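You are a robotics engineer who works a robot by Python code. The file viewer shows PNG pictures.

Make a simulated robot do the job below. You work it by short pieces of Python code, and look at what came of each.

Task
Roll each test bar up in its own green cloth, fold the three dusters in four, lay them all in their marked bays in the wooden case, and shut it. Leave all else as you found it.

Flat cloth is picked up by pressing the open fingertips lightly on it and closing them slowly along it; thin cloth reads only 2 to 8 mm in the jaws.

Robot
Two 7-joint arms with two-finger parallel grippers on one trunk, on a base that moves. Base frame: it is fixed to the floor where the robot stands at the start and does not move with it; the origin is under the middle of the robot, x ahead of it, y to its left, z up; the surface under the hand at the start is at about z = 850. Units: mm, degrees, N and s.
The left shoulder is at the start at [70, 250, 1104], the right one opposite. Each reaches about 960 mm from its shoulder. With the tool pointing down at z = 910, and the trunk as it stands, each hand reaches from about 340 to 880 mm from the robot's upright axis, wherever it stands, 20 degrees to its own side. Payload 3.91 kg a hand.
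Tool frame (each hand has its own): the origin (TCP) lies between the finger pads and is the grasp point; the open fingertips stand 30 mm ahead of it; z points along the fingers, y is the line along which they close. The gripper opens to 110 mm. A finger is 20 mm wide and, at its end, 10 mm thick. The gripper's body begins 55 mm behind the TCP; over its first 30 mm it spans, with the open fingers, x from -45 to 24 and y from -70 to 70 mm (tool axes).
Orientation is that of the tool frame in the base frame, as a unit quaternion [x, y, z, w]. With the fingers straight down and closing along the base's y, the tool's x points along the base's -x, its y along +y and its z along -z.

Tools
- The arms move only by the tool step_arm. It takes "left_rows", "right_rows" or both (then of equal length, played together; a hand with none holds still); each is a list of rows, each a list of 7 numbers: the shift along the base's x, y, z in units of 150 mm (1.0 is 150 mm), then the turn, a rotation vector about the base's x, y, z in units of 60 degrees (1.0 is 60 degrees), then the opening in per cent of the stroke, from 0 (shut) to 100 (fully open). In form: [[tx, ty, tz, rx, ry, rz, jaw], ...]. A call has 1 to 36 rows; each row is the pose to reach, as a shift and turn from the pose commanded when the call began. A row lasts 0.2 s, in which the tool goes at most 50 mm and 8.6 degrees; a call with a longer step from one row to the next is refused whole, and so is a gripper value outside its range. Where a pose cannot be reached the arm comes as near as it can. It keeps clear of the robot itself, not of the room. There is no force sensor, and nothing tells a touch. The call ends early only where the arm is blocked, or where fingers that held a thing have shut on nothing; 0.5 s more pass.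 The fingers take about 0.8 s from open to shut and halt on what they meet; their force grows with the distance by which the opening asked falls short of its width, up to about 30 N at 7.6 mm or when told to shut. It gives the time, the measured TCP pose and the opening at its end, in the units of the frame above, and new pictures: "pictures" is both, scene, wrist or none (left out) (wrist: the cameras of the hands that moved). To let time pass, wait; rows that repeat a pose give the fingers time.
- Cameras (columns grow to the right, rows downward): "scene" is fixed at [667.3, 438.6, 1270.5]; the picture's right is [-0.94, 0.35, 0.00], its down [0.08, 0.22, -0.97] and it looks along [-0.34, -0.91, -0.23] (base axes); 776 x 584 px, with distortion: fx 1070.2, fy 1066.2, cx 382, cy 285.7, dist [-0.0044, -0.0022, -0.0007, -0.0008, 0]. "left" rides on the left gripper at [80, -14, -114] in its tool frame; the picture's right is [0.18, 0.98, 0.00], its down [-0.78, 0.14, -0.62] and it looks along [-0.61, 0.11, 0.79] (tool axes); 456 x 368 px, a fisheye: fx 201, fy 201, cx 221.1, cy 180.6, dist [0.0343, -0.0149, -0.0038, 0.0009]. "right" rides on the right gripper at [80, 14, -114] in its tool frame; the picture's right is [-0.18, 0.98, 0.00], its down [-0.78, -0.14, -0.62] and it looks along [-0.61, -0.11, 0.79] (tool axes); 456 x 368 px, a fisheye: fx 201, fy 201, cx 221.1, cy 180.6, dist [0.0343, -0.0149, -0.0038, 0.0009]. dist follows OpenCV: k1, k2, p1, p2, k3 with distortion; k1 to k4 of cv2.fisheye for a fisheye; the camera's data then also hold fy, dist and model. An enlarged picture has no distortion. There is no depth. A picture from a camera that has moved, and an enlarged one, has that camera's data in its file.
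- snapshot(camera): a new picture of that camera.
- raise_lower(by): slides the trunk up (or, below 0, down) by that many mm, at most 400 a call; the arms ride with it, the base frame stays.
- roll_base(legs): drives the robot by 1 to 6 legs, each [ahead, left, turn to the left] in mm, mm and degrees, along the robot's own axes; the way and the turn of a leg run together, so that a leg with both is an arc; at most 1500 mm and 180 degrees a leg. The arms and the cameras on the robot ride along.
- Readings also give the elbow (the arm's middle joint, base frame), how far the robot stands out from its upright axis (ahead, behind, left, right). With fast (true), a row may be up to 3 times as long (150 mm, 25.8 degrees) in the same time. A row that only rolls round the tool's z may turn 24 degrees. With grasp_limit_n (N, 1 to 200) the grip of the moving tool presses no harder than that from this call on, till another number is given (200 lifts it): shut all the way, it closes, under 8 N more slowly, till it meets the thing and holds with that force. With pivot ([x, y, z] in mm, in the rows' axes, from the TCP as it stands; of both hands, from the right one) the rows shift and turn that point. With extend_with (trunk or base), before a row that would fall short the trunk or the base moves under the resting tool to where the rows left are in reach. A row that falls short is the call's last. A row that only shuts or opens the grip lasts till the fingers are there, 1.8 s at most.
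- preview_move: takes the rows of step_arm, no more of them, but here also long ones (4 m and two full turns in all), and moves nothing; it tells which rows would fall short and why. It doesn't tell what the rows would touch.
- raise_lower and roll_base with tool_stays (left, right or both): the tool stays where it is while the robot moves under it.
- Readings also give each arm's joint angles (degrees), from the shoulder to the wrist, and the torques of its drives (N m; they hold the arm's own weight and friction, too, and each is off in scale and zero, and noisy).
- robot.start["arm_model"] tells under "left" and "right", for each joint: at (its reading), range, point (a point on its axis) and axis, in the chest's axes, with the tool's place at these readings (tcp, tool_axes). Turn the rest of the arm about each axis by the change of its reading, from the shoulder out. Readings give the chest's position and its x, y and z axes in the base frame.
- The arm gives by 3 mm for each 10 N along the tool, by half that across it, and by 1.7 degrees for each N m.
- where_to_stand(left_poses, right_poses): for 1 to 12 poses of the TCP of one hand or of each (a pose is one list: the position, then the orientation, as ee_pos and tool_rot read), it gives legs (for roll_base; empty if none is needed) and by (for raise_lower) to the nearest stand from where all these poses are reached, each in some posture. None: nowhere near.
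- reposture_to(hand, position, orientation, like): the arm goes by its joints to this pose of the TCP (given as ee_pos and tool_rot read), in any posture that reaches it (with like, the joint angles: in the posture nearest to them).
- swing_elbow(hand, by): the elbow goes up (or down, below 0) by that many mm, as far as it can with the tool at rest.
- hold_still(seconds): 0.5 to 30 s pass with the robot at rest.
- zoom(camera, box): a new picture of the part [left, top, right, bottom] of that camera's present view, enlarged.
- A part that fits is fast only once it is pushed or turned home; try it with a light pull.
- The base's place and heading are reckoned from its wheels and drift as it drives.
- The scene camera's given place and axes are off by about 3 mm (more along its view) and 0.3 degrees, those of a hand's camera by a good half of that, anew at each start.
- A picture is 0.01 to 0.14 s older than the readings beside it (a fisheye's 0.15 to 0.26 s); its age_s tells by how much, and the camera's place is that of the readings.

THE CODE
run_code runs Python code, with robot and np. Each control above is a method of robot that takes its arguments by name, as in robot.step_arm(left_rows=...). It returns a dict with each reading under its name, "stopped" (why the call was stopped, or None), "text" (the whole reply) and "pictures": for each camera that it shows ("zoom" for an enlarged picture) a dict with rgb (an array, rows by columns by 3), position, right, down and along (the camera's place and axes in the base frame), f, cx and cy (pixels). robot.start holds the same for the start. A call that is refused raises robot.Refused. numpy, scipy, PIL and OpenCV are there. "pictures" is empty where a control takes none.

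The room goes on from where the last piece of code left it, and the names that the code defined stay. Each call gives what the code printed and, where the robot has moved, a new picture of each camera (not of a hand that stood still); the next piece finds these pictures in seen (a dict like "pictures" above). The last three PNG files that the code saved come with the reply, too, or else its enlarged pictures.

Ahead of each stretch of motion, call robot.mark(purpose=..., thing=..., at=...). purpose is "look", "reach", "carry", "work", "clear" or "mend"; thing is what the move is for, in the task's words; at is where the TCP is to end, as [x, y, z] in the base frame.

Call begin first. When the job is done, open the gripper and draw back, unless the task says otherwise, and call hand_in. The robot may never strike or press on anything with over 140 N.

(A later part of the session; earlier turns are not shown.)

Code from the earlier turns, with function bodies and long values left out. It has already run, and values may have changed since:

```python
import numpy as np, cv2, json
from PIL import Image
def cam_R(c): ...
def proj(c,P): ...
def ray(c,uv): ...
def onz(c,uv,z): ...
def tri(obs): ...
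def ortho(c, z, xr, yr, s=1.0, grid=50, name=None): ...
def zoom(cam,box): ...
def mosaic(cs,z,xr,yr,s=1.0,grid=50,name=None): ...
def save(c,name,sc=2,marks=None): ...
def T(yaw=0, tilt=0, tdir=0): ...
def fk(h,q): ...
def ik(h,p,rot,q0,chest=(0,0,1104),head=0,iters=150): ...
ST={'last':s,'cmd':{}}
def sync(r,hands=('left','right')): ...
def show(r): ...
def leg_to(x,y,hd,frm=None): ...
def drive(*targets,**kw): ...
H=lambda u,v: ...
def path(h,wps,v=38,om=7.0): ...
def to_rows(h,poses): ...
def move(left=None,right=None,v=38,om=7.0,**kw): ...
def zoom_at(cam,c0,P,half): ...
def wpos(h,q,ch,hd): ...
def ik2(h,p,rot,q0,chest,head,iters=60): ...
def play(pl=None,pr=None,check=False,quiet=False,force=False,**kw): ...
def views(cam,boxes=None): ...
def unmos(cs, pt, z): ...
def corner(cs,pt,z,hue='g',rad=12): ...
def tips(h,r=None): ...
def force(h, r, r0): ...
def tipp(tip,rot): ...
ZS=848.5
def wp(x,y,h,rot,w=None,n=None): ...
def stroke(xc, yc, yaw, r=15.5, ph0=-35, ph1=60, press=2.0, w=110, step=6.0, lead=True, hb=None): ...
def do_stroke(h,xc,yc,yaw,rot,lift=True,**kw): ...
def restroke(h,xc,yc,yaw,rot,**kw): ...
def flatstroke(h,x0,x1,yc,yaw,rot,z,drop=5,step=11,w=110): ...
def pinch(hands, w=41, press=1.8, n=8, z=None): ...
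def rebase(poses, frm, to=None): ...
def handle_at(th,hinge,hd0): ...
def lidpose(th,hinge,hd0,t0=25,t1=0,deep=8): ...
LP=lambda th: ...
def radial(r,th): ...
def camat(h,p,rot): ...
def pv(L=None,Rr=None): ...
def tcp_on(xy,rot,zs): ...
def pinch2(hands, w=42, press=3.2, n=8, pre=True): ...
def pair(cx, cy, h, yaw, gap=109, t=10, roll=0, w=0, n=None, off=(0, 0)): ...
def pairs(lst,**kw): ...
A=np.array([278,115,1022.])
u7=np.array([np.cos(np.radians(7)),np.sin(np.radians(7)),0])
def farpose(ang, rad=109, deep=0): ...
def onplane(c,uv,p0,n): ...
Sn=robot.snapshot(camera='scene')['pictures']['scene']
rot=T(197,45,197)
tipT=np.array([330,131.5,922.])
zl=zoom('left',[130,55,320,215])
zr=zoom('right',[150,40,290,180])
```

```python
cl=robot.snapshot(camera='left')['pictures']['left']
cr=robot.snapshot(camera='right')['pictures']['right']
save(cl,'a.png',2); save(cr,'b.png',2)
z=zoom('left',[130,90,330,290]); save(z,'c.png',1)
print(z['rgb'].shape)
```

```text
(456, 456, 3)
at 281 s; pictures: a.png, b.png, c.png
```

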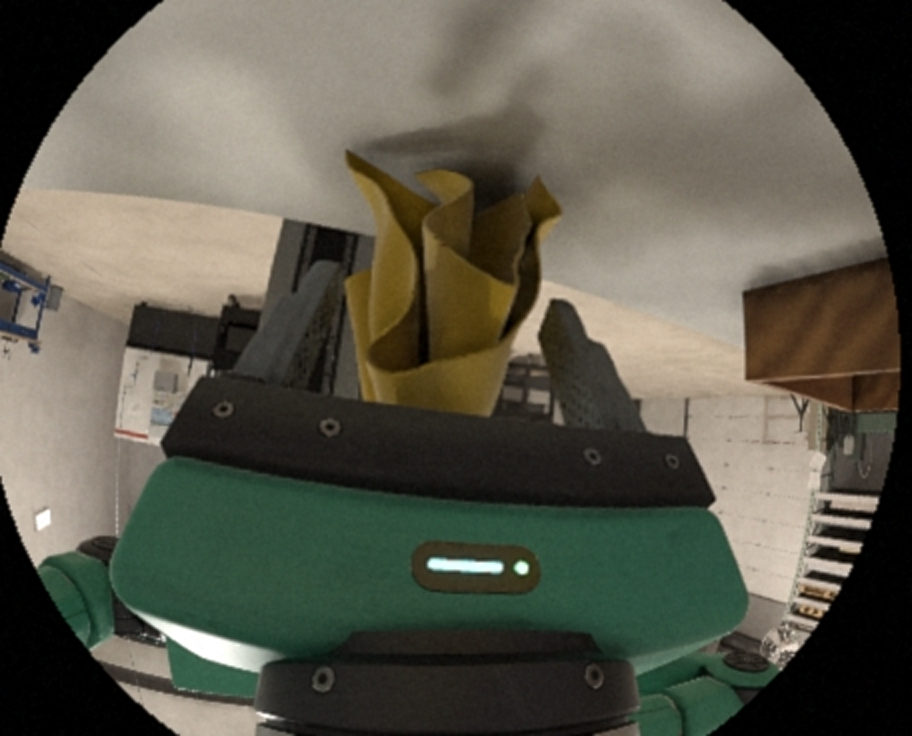

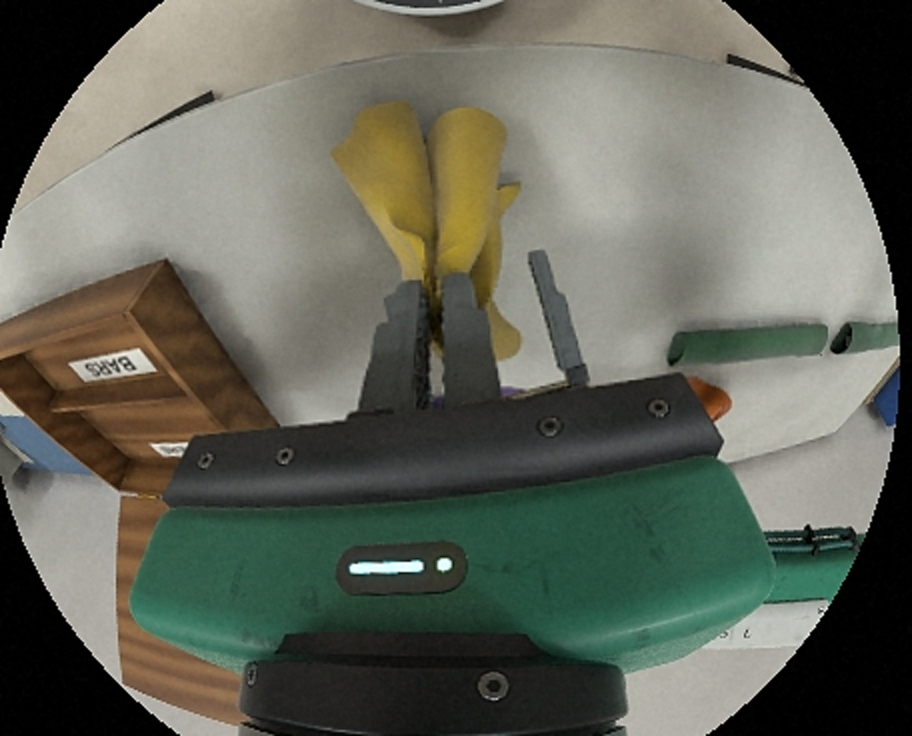

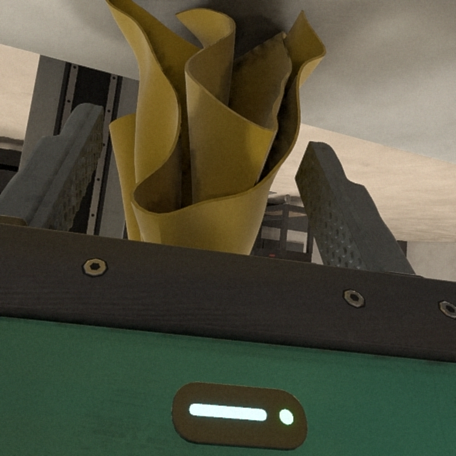

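```python
p,rot,w=ST['cmd']['left']
p2=p+rot.apply([0,0,13])
robot.mark(purpose='mend',thing='yellow duster',at=[float(v) for v in p2])
try:
    r=move(left=[(p2,None,70,3),(p2,None,0,9)])
except RuntimeError as e:
    print(e)
cl=robot.snapshot(camera='left')['pictures']['left']
z=zoom('left',[150,90,300,240]); save(z,'c.png',2)
```

```text
t 285.2 stopped None base [-107.7, 143.5, 1.3] chest z 1262.3
  left [341.4, 134.6, 933.3] err [-0.1 -0.4 -0.7] rot err 0.4 w 8.7 q [82, 16, -108, 86, -50, 76, 74] elb [337, 495, 1204]
  right [272.7, 114.2, 1036.6] err [-0.  -0.5 -0.4] rot err 0.3 w 7.0 q [90, 24, -97, 133, 75, -87, 104] elb [341, -243, 1260]
at 285 s; pictures: scene, left, c.png
```

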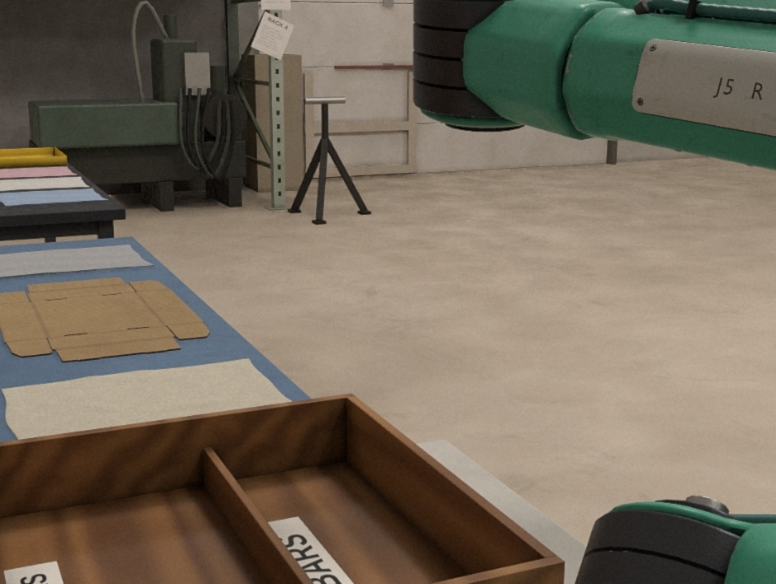

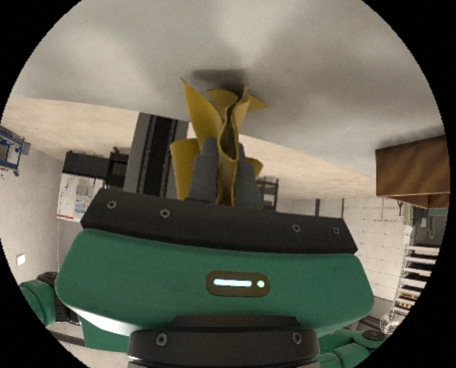

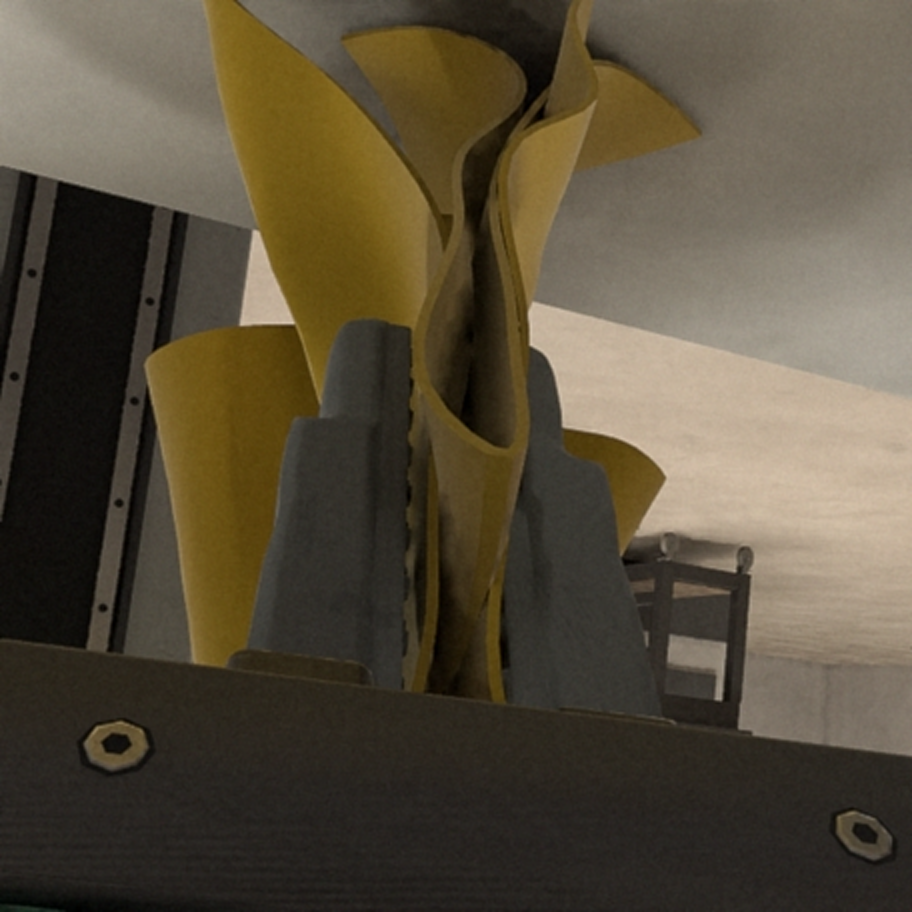

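```python
c0=np.array([277.9,115.4,ZS+159])
def far2(ang,az,tilt,rad):
    u=np.array([np.cos(np.radians(az)),np.sin(np.radians(az)),0]); rot=T(180+az,tilt,180+az)
    tip=c0+u*rad*np.cos(np.radians(ang))-np.array([0,0,rad*np.sin(np.radians(ang))])
    return tipp(tip,rot),rot
W=[far2(45,14,33,106),far2(24,10,20,106),far2(4,7,10,106)]
robot.mark(purpose='work',thing='yellow duster',at=[float(v) for v in W[-1][0]])
r=move(left=[(W[0][0],W[0][1],0,3),(W[1][0],W[1][1],0,3),(W[2][0],W[2][1],0,3)])
cl=robot.snapshot(camera='left')['pictures']['left']; cr=robot.snapshot(camera='right')['pictures']['right']
save(zoom('left',[120,40,330,250]),'a.png',2); save(zoom('right',[110,20,320,230]),'b.png',2)
```

```text
t 287.5 stopped None base [-107.7, 143.5, 1.3] chest z 1262.5
  left [385.7, 128.1, 1026.1] err [-2.3 -0.8 -3.6] rot err 0.7 w 8.7 q [102, 12, -112, 99, -70, 70, 84] elb [339, 473, 1341]
  right [275.5, 114.8, 1039.0] err [2.8 0.1 2. ] rot err 1.0 w 7.0 q [90, 24, -97, 133, 75, -87, 104] elb [341, -244, 1262]
at 288 s; pictures: scene, right, left, a.png, b.png
```

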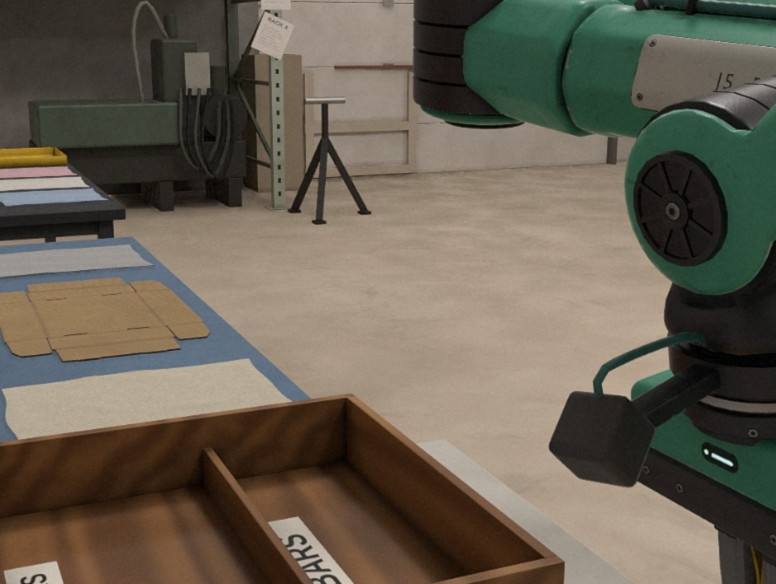

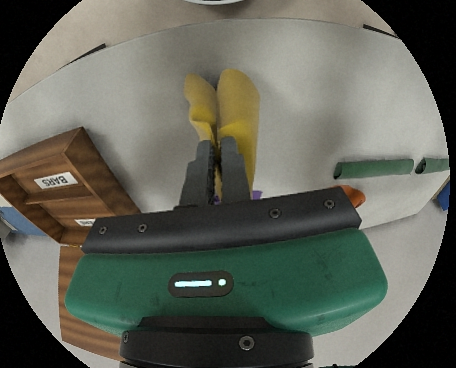

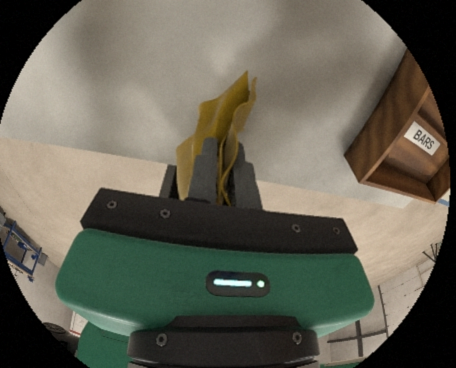

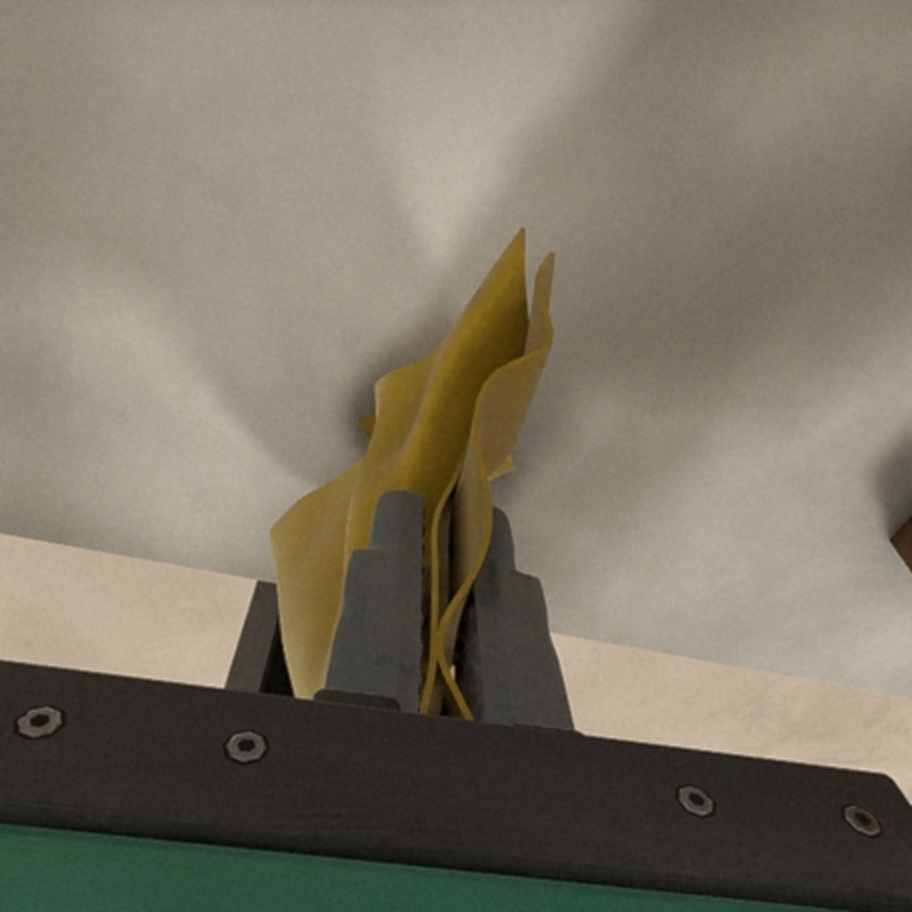

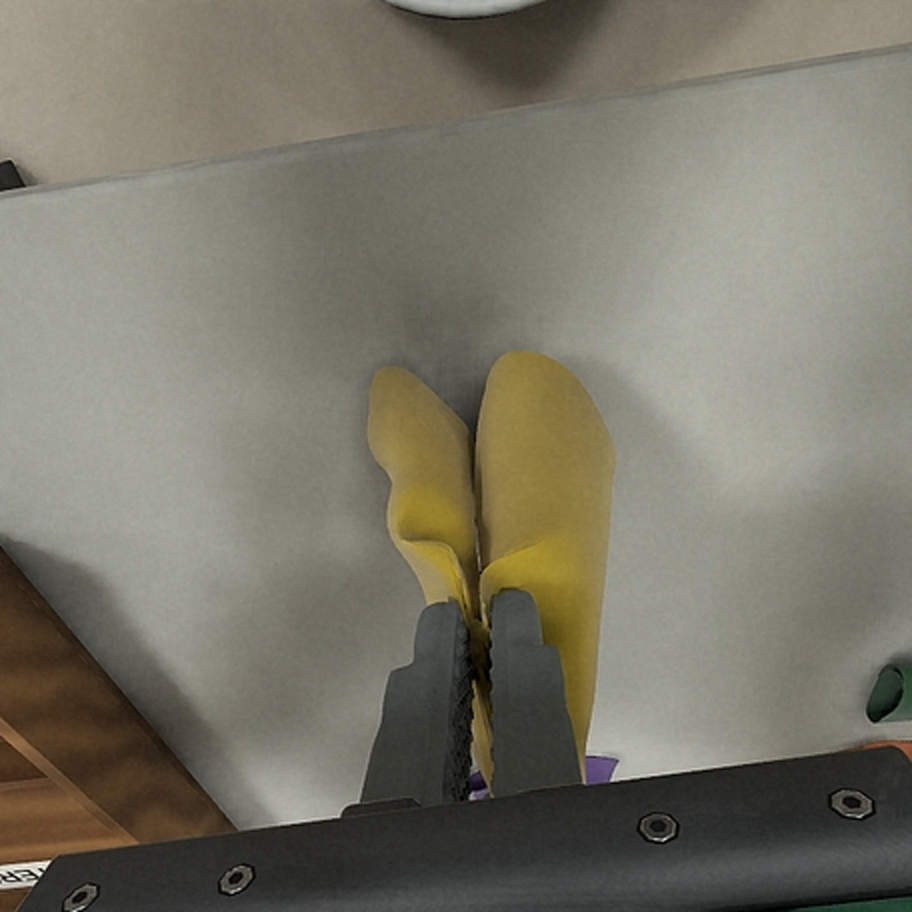

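```python
def pr2(cx,cy,h,yaw,gap,roll,n,dl=-6,w=0,t=10):
    a,b=pair(cx,cy,h,yaw,gap=gap,t=t,roll=roll,w=w,n=n)
    a=(a[0]+np.array([0,0,dl]),)+a[1:]
    return a,b
seq=[(329,155,160,7,97,0,4,-9),(329,135,138,6,97,6,3,-9),(329,95,102,5,97,14,3,-8),(329,50,62,4,97,22,3,-6),(329,10,34,3,97,27,3,-3),(329,-12,24,3,97,28,3,-2)]
ps=[pr2(*s) for s in seq]
robot.mark(purpose='work',thing='yellow duster',at=[float(v) for v in ps[-1][1][0]])
r=move([p[0] for p in ps],[p[1] for p in ps])
save(zoom('left',[60,20,330,250]),'a.png',2); save(zoom('right',[130,20,400,250]),'b.png',2)
```

```text
t 292.2 stopped None base [-107.7, 143.5, 1.3] chest z 1263.0
  left [382.0, -23.9, 893.8] err [-1.4 -0.9 -2.8] rot err 0.5 w 8.9 q [76, -23, -108, 52, -88, 102, 81] elb [307, 229, 1172]
  right [277.5, -30.3, 901.2] err [ 1.4 -1.6  1.6] rot err 0.5 w 3.6 q [70, 64, -107, 134, 54, -43, 79] elb [150, -453, 1193]
at 292 s; pictures: scene, right, left, a.png, b.png
```

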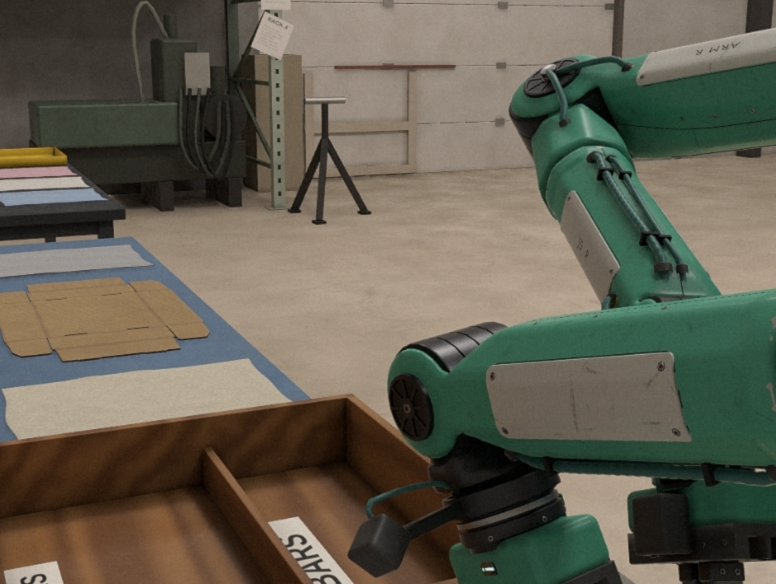

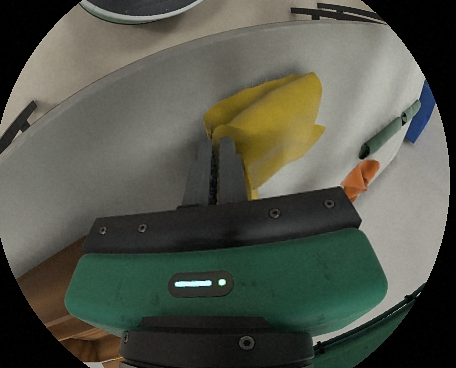

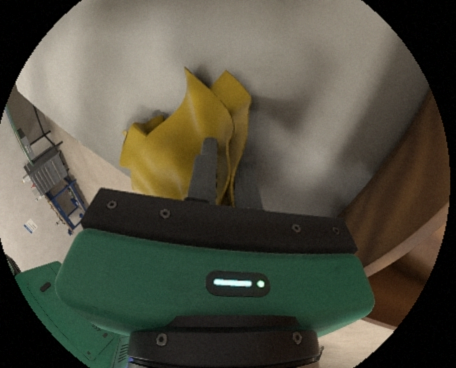

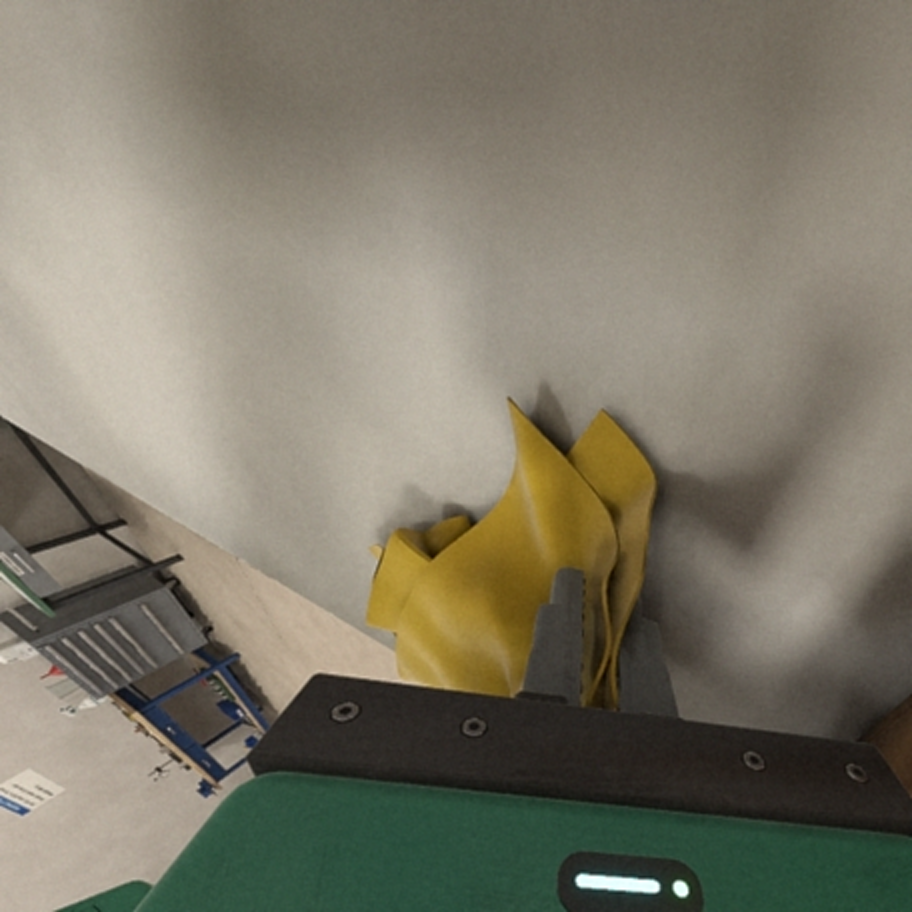

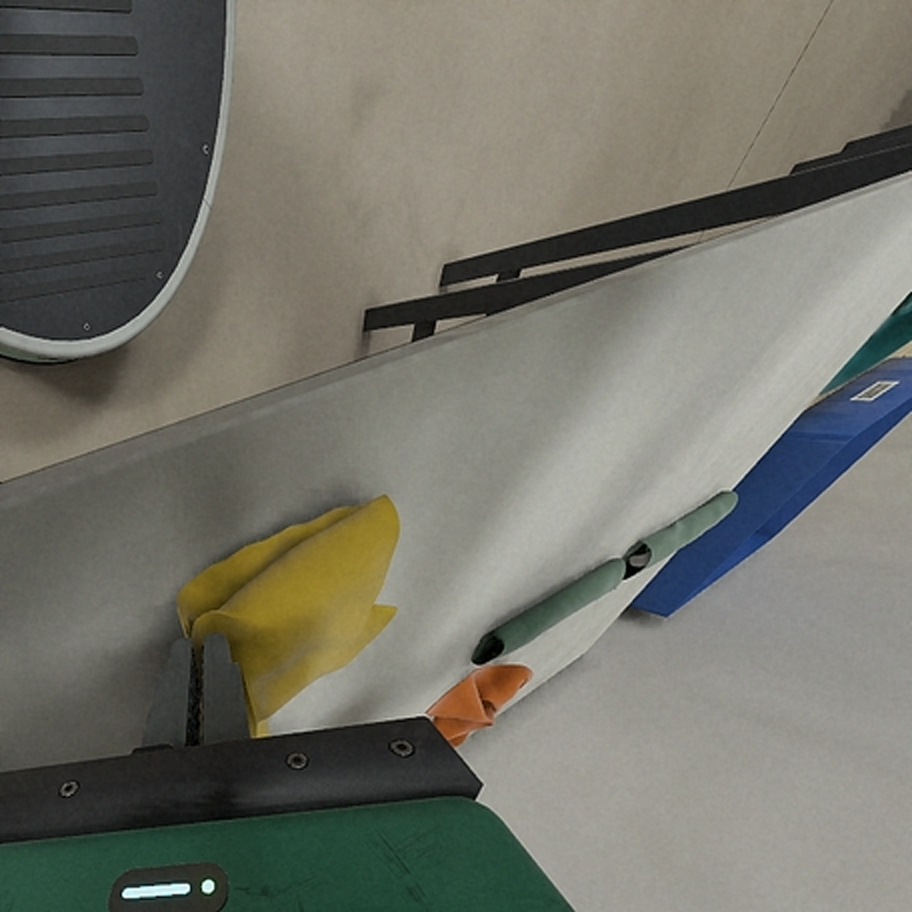

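```python
VL=views('left',[[100,50,270,220],[110,90,200,180],[170,55,260,145]]); VR=views('right',[[180,50,350,220],[240,60,340,160]])
a=mosaic(VL,856,(200,520),(-100,220),2.4,50,'a.png'); b=mosaic(VR,856,(200,520),(-100,220),2.4,50,'b.png')
Image.fromarray(np.hstack([cv2.resize(VL[1]['rgb'],(800,800),interpolation=cv2.INTER_CUBIC),cv2.resize(VR[1]['rgb'],(800,800),interpolation=cv2.INTER_CUBIC)])).save('c.png')
```

```text
at 292 s; pictures: a.png, b.png, c.png
```

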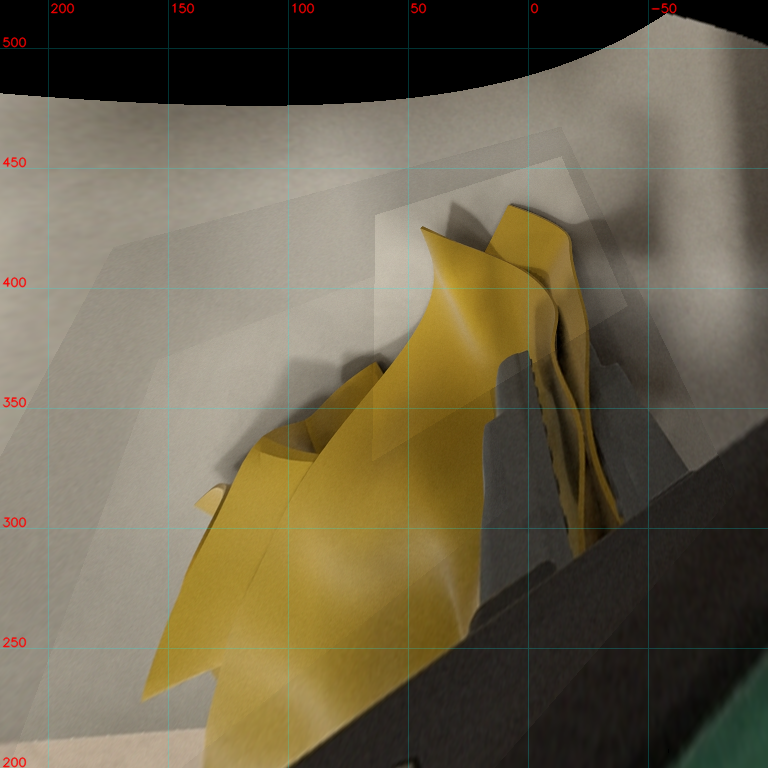

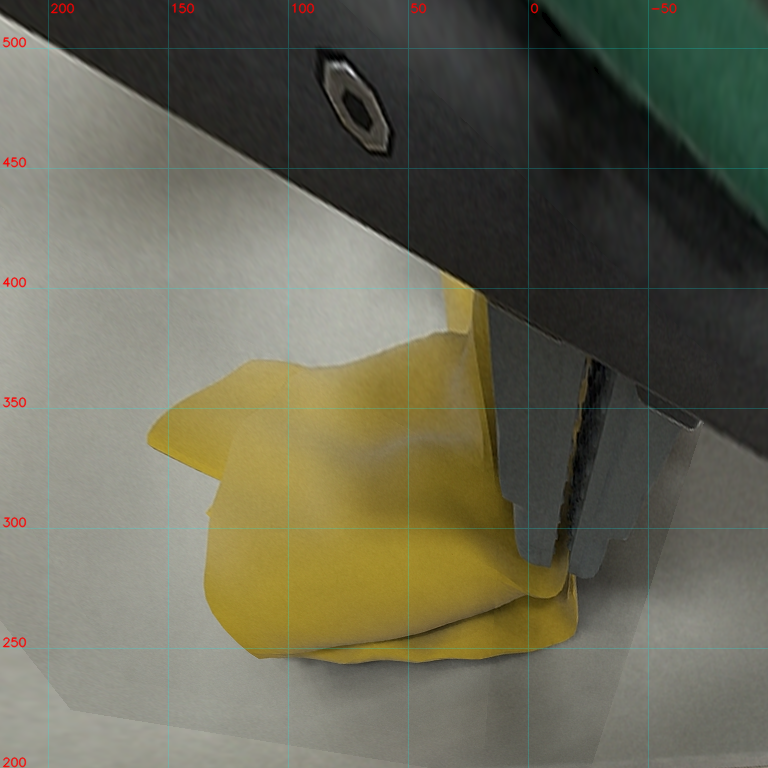

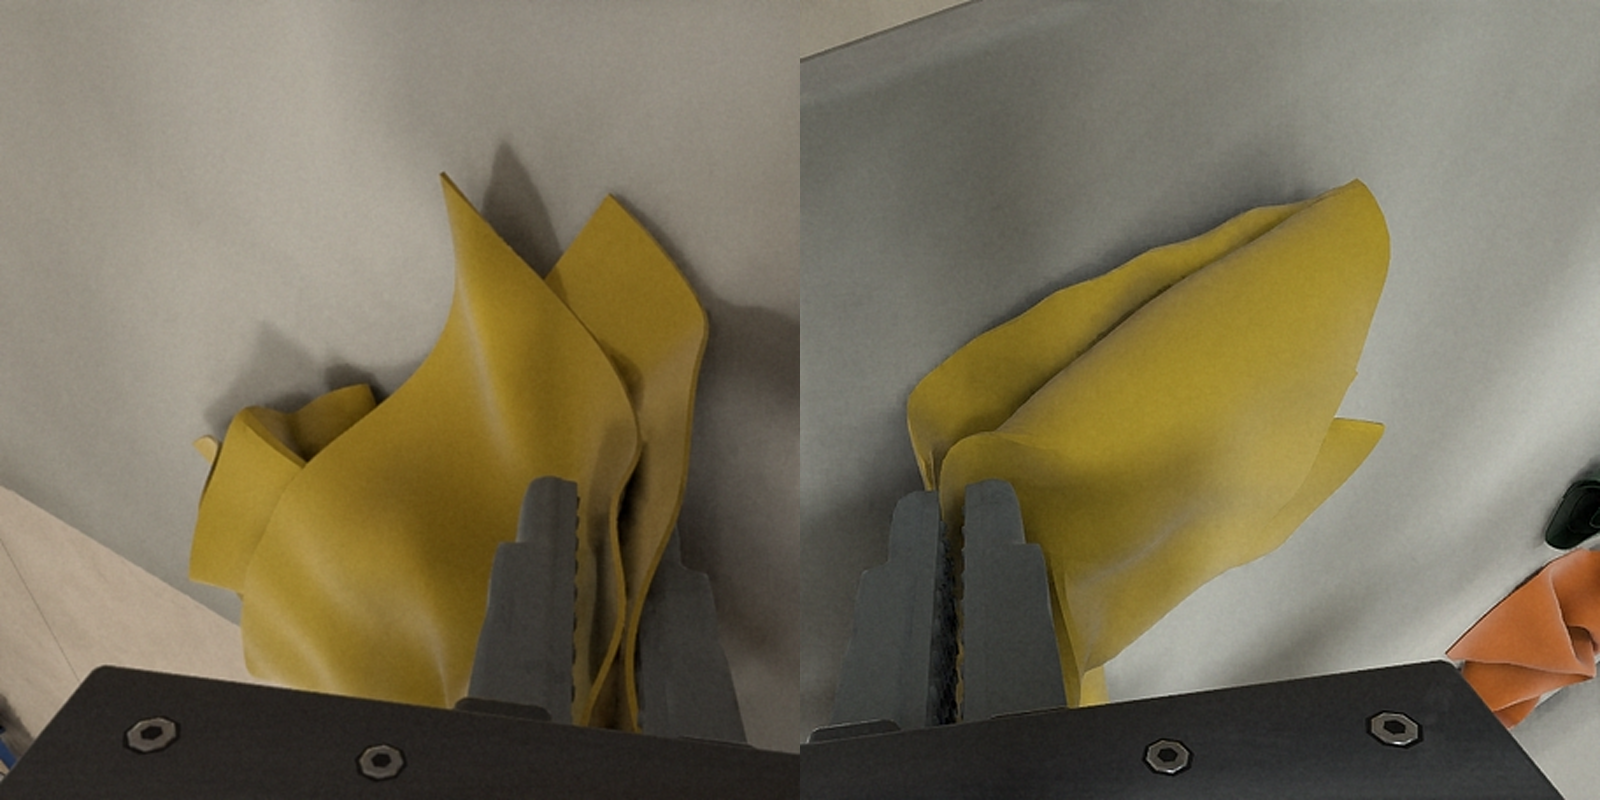

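```python
pR,rR,_=ST['cmd']['right']; pL,rL,_=ST['cmd']['left']
Rr=[(pR,rR,30,2),(pR+rR.apply([0,0,-60]),rR,40,3),wp(330,-60,190,T(45,35,70),70,7),wp(385,10,290,T(90,50,90),85,7)]
L=[(pL,rL,0,5),wp(385,50,140,T(150,8,200),0,7),wp(385,190,330,T(90,0,0),0,9)]
move(L,Rr,check=True)
```

```text
22 rows: every row is in reach
at 292 s; pictures: scene
```

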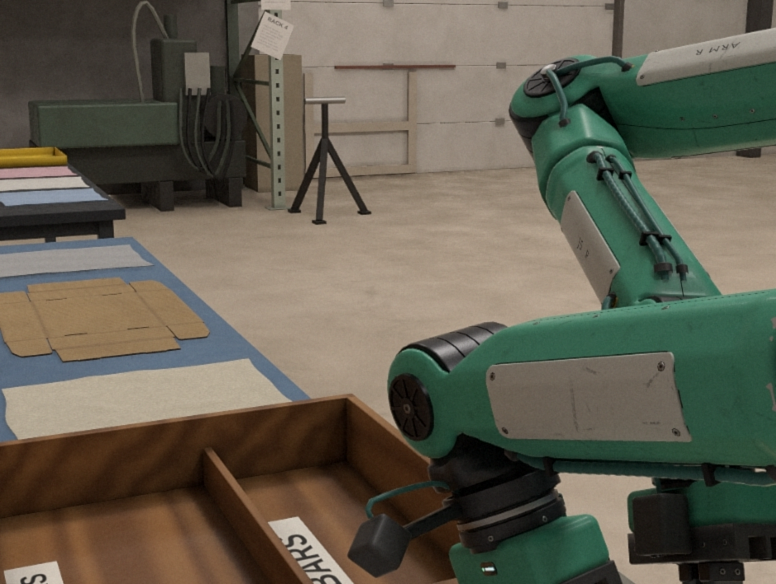

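```python
robot.mark(purpose='mend',thing='yellow duster',at=[float(v) for v in L[-1][0]])
r=move(L,Rr)
r=robot.hold_still(seconds=0.6); ST['last']=r
cl=robot.snapshot(camera='left')['pictures']['left']; cr=robot.snapshot(camera='right')['pictures']['right']
save(cl,'a.png',2); save(cr,'b.png',2)
```

```text
t 297.9 stopped None base [-107.7, 143.5, 1.3] chest z 1262.9
  left [385.0, 189.7, 1207.0] err [ 0.  -0.3 -1.5] rot err 0.5 w 3.2 q [100, 24, -81, 107, -77, 100, -7] elb [317, 550, 1330]
  right [385.1, -13.5, 1157.4] err [ 0.1 -0.5 -0.4] rot err 0.1 w 84.7 q [91, 65, -88, 120, 124, -52, -44] elb [159, -455, 1267]
at 299 s; pictures: scene, right, left, a.png, b.png
```

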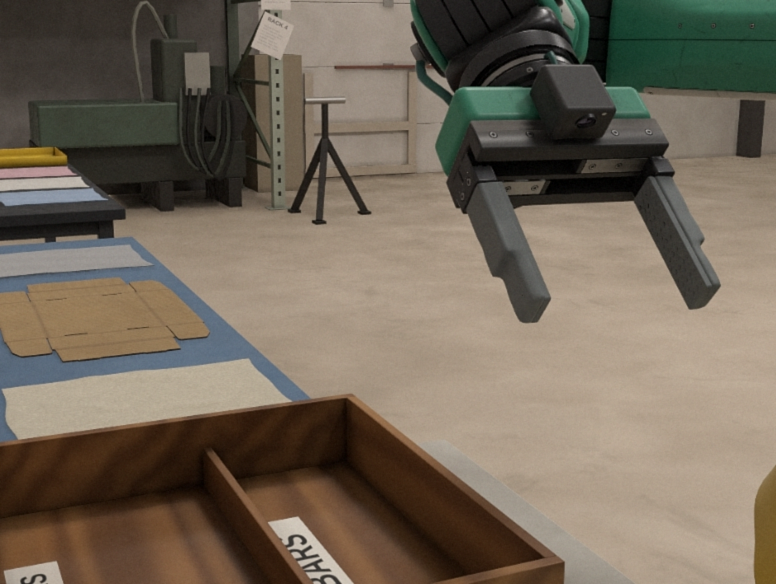

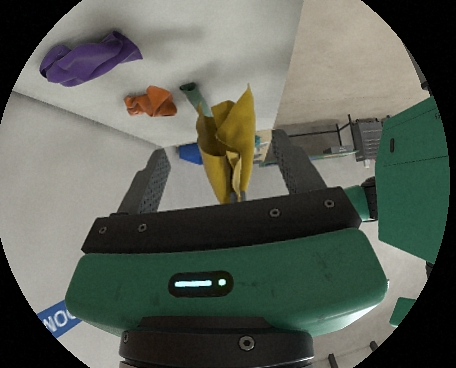

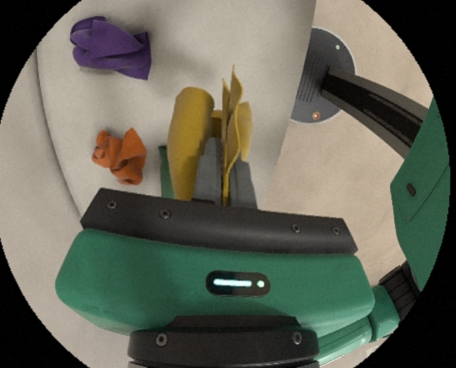

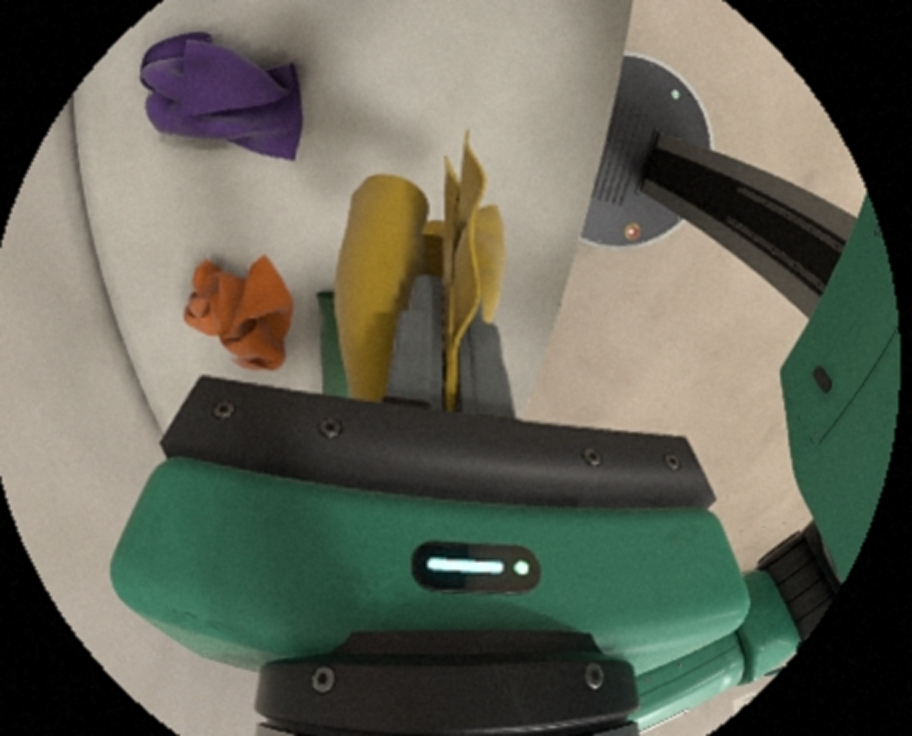

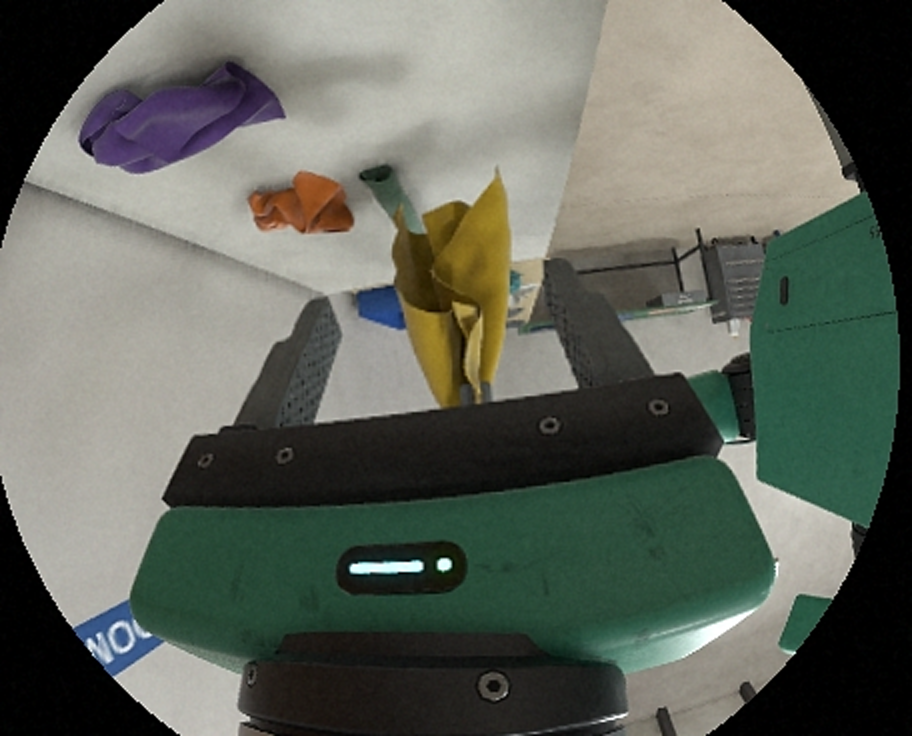

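```python
zl=zoom('left',[165,55,285,175]); zr=zoom('right',[170,75,300,205])
save(zl,'a.png',2); save(zr,'b.png',2)
```

```text
at 300 s; pictures: a.png, b.png
```

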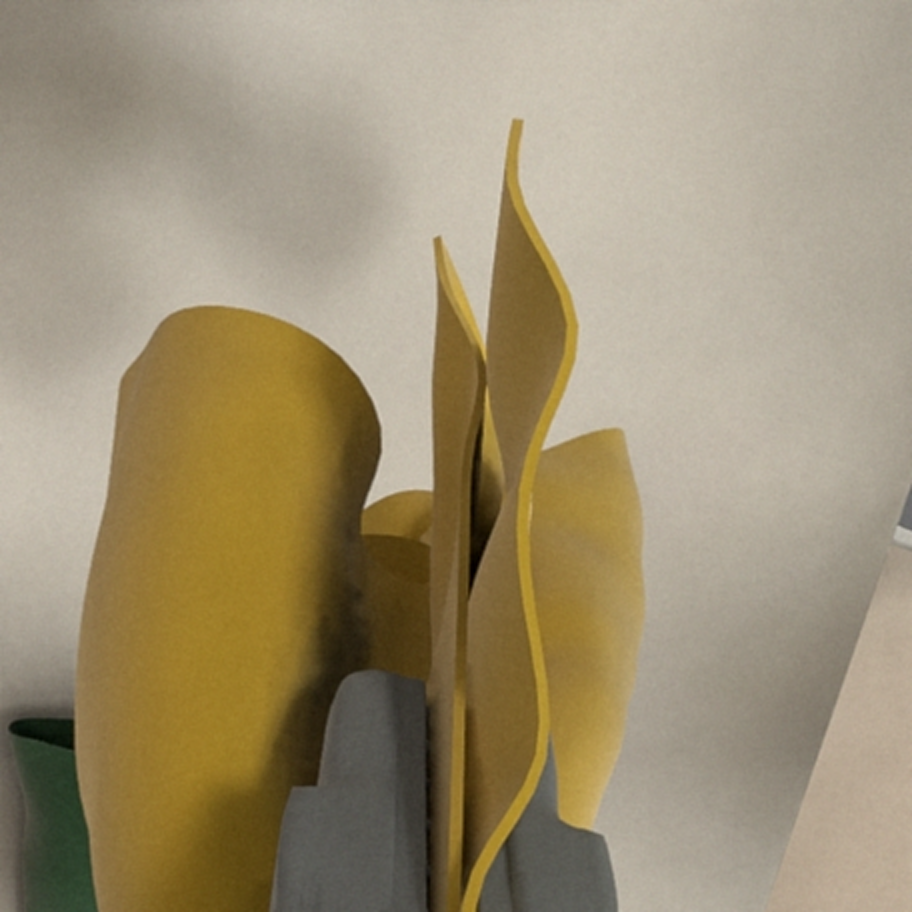

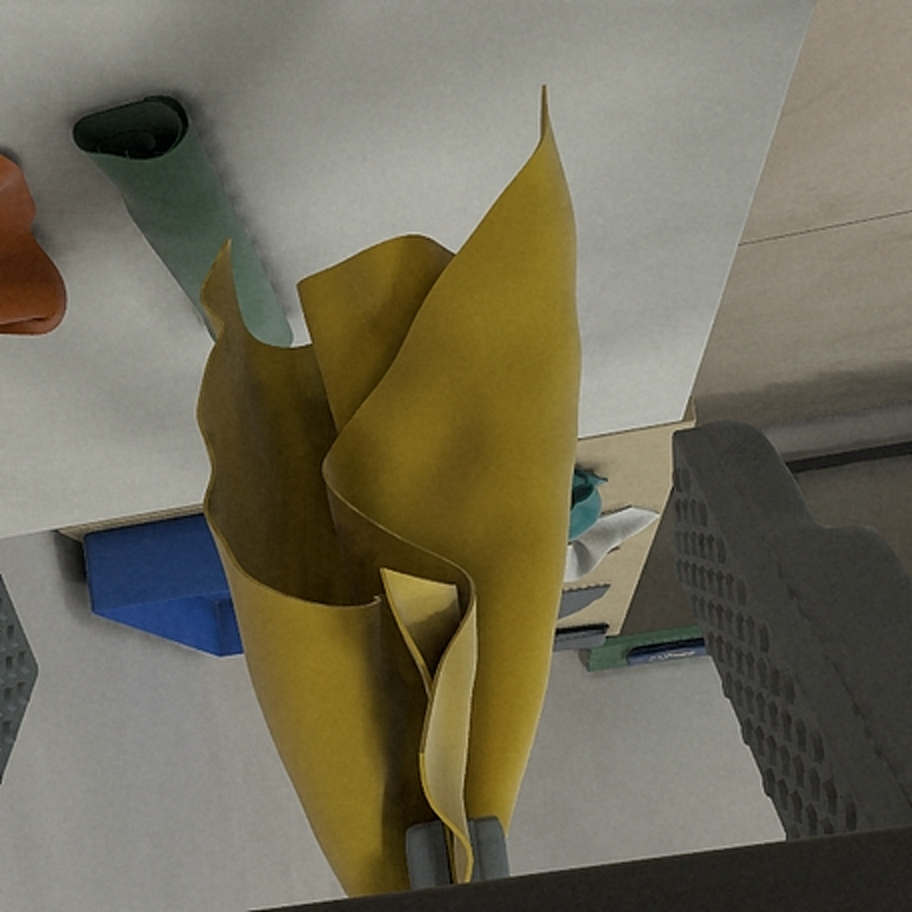

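```python
for nm,a,b in [('cornerNear',(517,120),(383,569)),('cornerFar',(437,238),(381,598)),('bendNear',(574,325),(424,765))]:
    print(nm,tri([(zl,H(*a)),(zr,H(*b))]))
# epipolar helper
def epi(c1,uv,c2,ds):
    d=ray(c1,uv)[0]; P=np.array(c1['position'])+np.outer(ds,d); return [(np.round(p),np.round(q*2+.5)) for p,q in zip(P,proj(c2,P))]
for a in [(517,120),(437,238),(574,325)]:
    print(a); 
    for e in epi(zl,H(*a),zr,[150,165,180,195,210]): print('  ',e)
print(tips('left').round(0))
```

```text
cornerNear (array([ 385.1,  125.5, 1116.6]), array([2.1, 2.1]))
cornerFar (array([ 390.4,  141. , 1120.3]), array([0.7, 0.7]))
bendNear (array([ 380.5,  139.9, 1162.3]), array([4.6, 4.6]))
(517, 120)
   (array([ 388.,  122., 1172.]), array([415., 813.]))
   (array([ 386.,  123., 1157.]), array([411., 746.]))
   (array([ 385.,  124., 1143.]), array([408., 680.]))
   (array([ 384.,  125., 1128.]), array([404., 615.]))
   (array([ 383.,  126., 1113.]), array([401., 550.]))
(437, 238)
   (array([ 393.,  133., 1173.]), array([394., 820.]))
   (array([ 393.,  135., 1159.]), array([388., 756.]))
   (array([ 392.,  137., 1144.]), array([383., 694.]))
   (array([ 391.,  140., 1129.]), array([378., 633.]))
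   (array([ 391.,  142., 1114.]), array([373., 574.]))
(574, 325)
   (array([ 378.,  138., 1176.]), array([462., 820.]))
   (array([ 376.,  141., 1161.]), array([463., 758.]))
   (array([ 373.,  143., 1146.]), array([463., 696.]))
   (array([ 371.,  146., 1132.]), array([464., 636.]))
   (array([ 369.,  149., 1117.]), array([465., 578.]))
[[ 383.  180. 1177.]
 [ 373.  180. 1177.]
 [ 387.  180. 1177.]
 [ 397.  180. 1177.]
 [ 383.  200. 1177.]
 [ 373.  200. 1177.]
 [ 386.  200. 1177.]
 [ 396.  200. 1177.]]
at 300 s; pictures: none, as the robot has not moved
```

```python
def curve_match(c1,pts1,c2,pts2):
    # for each point of pts1, best crossing of its ray with the polyline pts2 in the other view
    pts2=np.array(pts2,float); D=np.vstack([np.linspace(pts2[i],pts2[i+1],30) for i in range(len(pts2)-1)])
    for a in pts1:
        res=[tri([(c1,H(*a)),(c2,H(*b))]) for b in D]; e=np.array([q[1][0] for q in res]); 
        idx=[i for i in range(len(e)) if e[i]==e[max(0,i-12):i+13].min() and e[i]<3]
        seen_=[]; 
        for i in idx:
            if not seen_ or i-seen_[-1]>12: seen_.append(i)
        print(a,[(res[i][0].tolist(),float(e[i]),D[i].round().tolist()) for i in seen_])
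farrim=[(381,598),(340,605),(300,600),(250,575),(225,545),(207,500),(213,470),(198,410)]
curve_match(zl,[(433,400),(430,600),(365,520),(380,440),(350,360),(280,320),(200,305),(160,325)],zr,farrim)
print('near long edge')
curve_match(zl,[(500,220),(488,370),(503,480)],zr,[(383,569),(458,585),(470,580)])
print('near short edge')
curve_match(zl,[(515,180),(574,325),(535,450),(525,520),(545,700),(525,800)],zr,[(383,569),(400,625),(432,695),(424,765),(440,815),(466,850),(465,885)])
```

```text
(433, 400) [([389.2, 162.7, 1116.9], 1.8, [381.0, 598.0])]
(430, 600) []
(365, 520) [([394.5, 184.2, 1113.2], 0.0, [374.0, 599.0])]
(380, 440) [([394.3, 170.6, 1115.4], 0.0, [371.0, 600.0])]
(350, 360) [([400.5, 159.5, 1117.4], 0.1, [344.0, 604.0])]
(280, 320) [([411.6, 156.6, 1114.7], 0.0, [298.0, 599.0])]
(200, 305) [([424.5, 159.0, 1104.7], 0.0, [246.0, 570.0]), ([429.3, 165.2, 1075.9], 1.4, [213.0, 471.0])]
(160, 325) [([433.1, 167.6, 1085.3], 0.0, [211.0, 509.0]), ([434.1, 172.0, 1067.9], 1.5, [208.0, 449.0]), ([435.3, 174.0, 1059.6], 1.5, [201.0, 422.0])]
near long edge
(500, 220) [([382.7, 137.7, 1116.2], 0.0, [406.0, 574.0])]
(488, 370) [([379.8, 157.9, 1113.9], 0.0, [422.0, 577.0])]
(503, 480) [([373.8, 173.6, 1113.6], 0.1, [448.0, 583.0])]
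near short edge
(515, 180) [([383.4, 130.4, 1136.1], 0.0, [413.0, 654.0]), ([384.8, 127.8, 1160.7], 0.7, [425.0, 760.0])]
(574, 325) [([378.7, 136.8, 1181.1], 0.0, [462.0, 844.0]), ([379.3, 135.5, 1188.0], 0.4, [465.0, 874.0])]
(535, 450) [([379.6, 149.5, 1180.7], 0.0, [459.0, 840.0]), ([379.6, 148.0, 1186.2], 0.8, [466.0, 863.0]), ([380.1, 147.0, 1189.9], 0.8, [465.0, 879.0])]
(525, 520) [([379.1, 156.5, 1182.2], 0.0, [462.0, 845.0]), ([379.4, 155.1, 1186.6], 0.4, [466.0, 863.0]), ([380.0, 153.9, 1190.4], 0.4, [465.0, 879.0])]
(545, 700) []
(525, 800) []
at 300 s; pictures: none, as the robot has not moved
```

```python
rg=T(90,80,90)
Rr=[(tipp([385,108,1146],rg),rg,34,7)]
move(None,Rr+[(tipp([385,166,1138],rg),rg,30,3)],check=True)
robot.mark(purpose='mend',thing='yellow duster',at=[float(v) for v in tipp([385,166,1138],rg)])
r=move(None,Rr)
zr=zoom('right',[160,80,290,210]); zl=zoom('left',[160,30,300,170])
save(zl,'a.png',2); save(zr,'b.png',2)
```

```text
10 rows: every row is in reach
t 302.3 stopped None base [-107.7, 143.5, 1.2] chest z 1262.1
  left [385.0, 189.8, 1207.1] err [ 0.  -0.2 -1.4] rot err 0.5 w 3.2 q [100, 24, -81, 107, -77, 100, -7] elb [317, 550, 1330]
  right [386.0, 78.0, 1150.6] err [ 1.  -0.5 -0.6] rot err 0.2 w 33.8 q [68, 57, -76, 119, 144, -30, -69] elb [190, -425, 1180]
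at 302 s; pictures: scene, right, a.png, b.png
```

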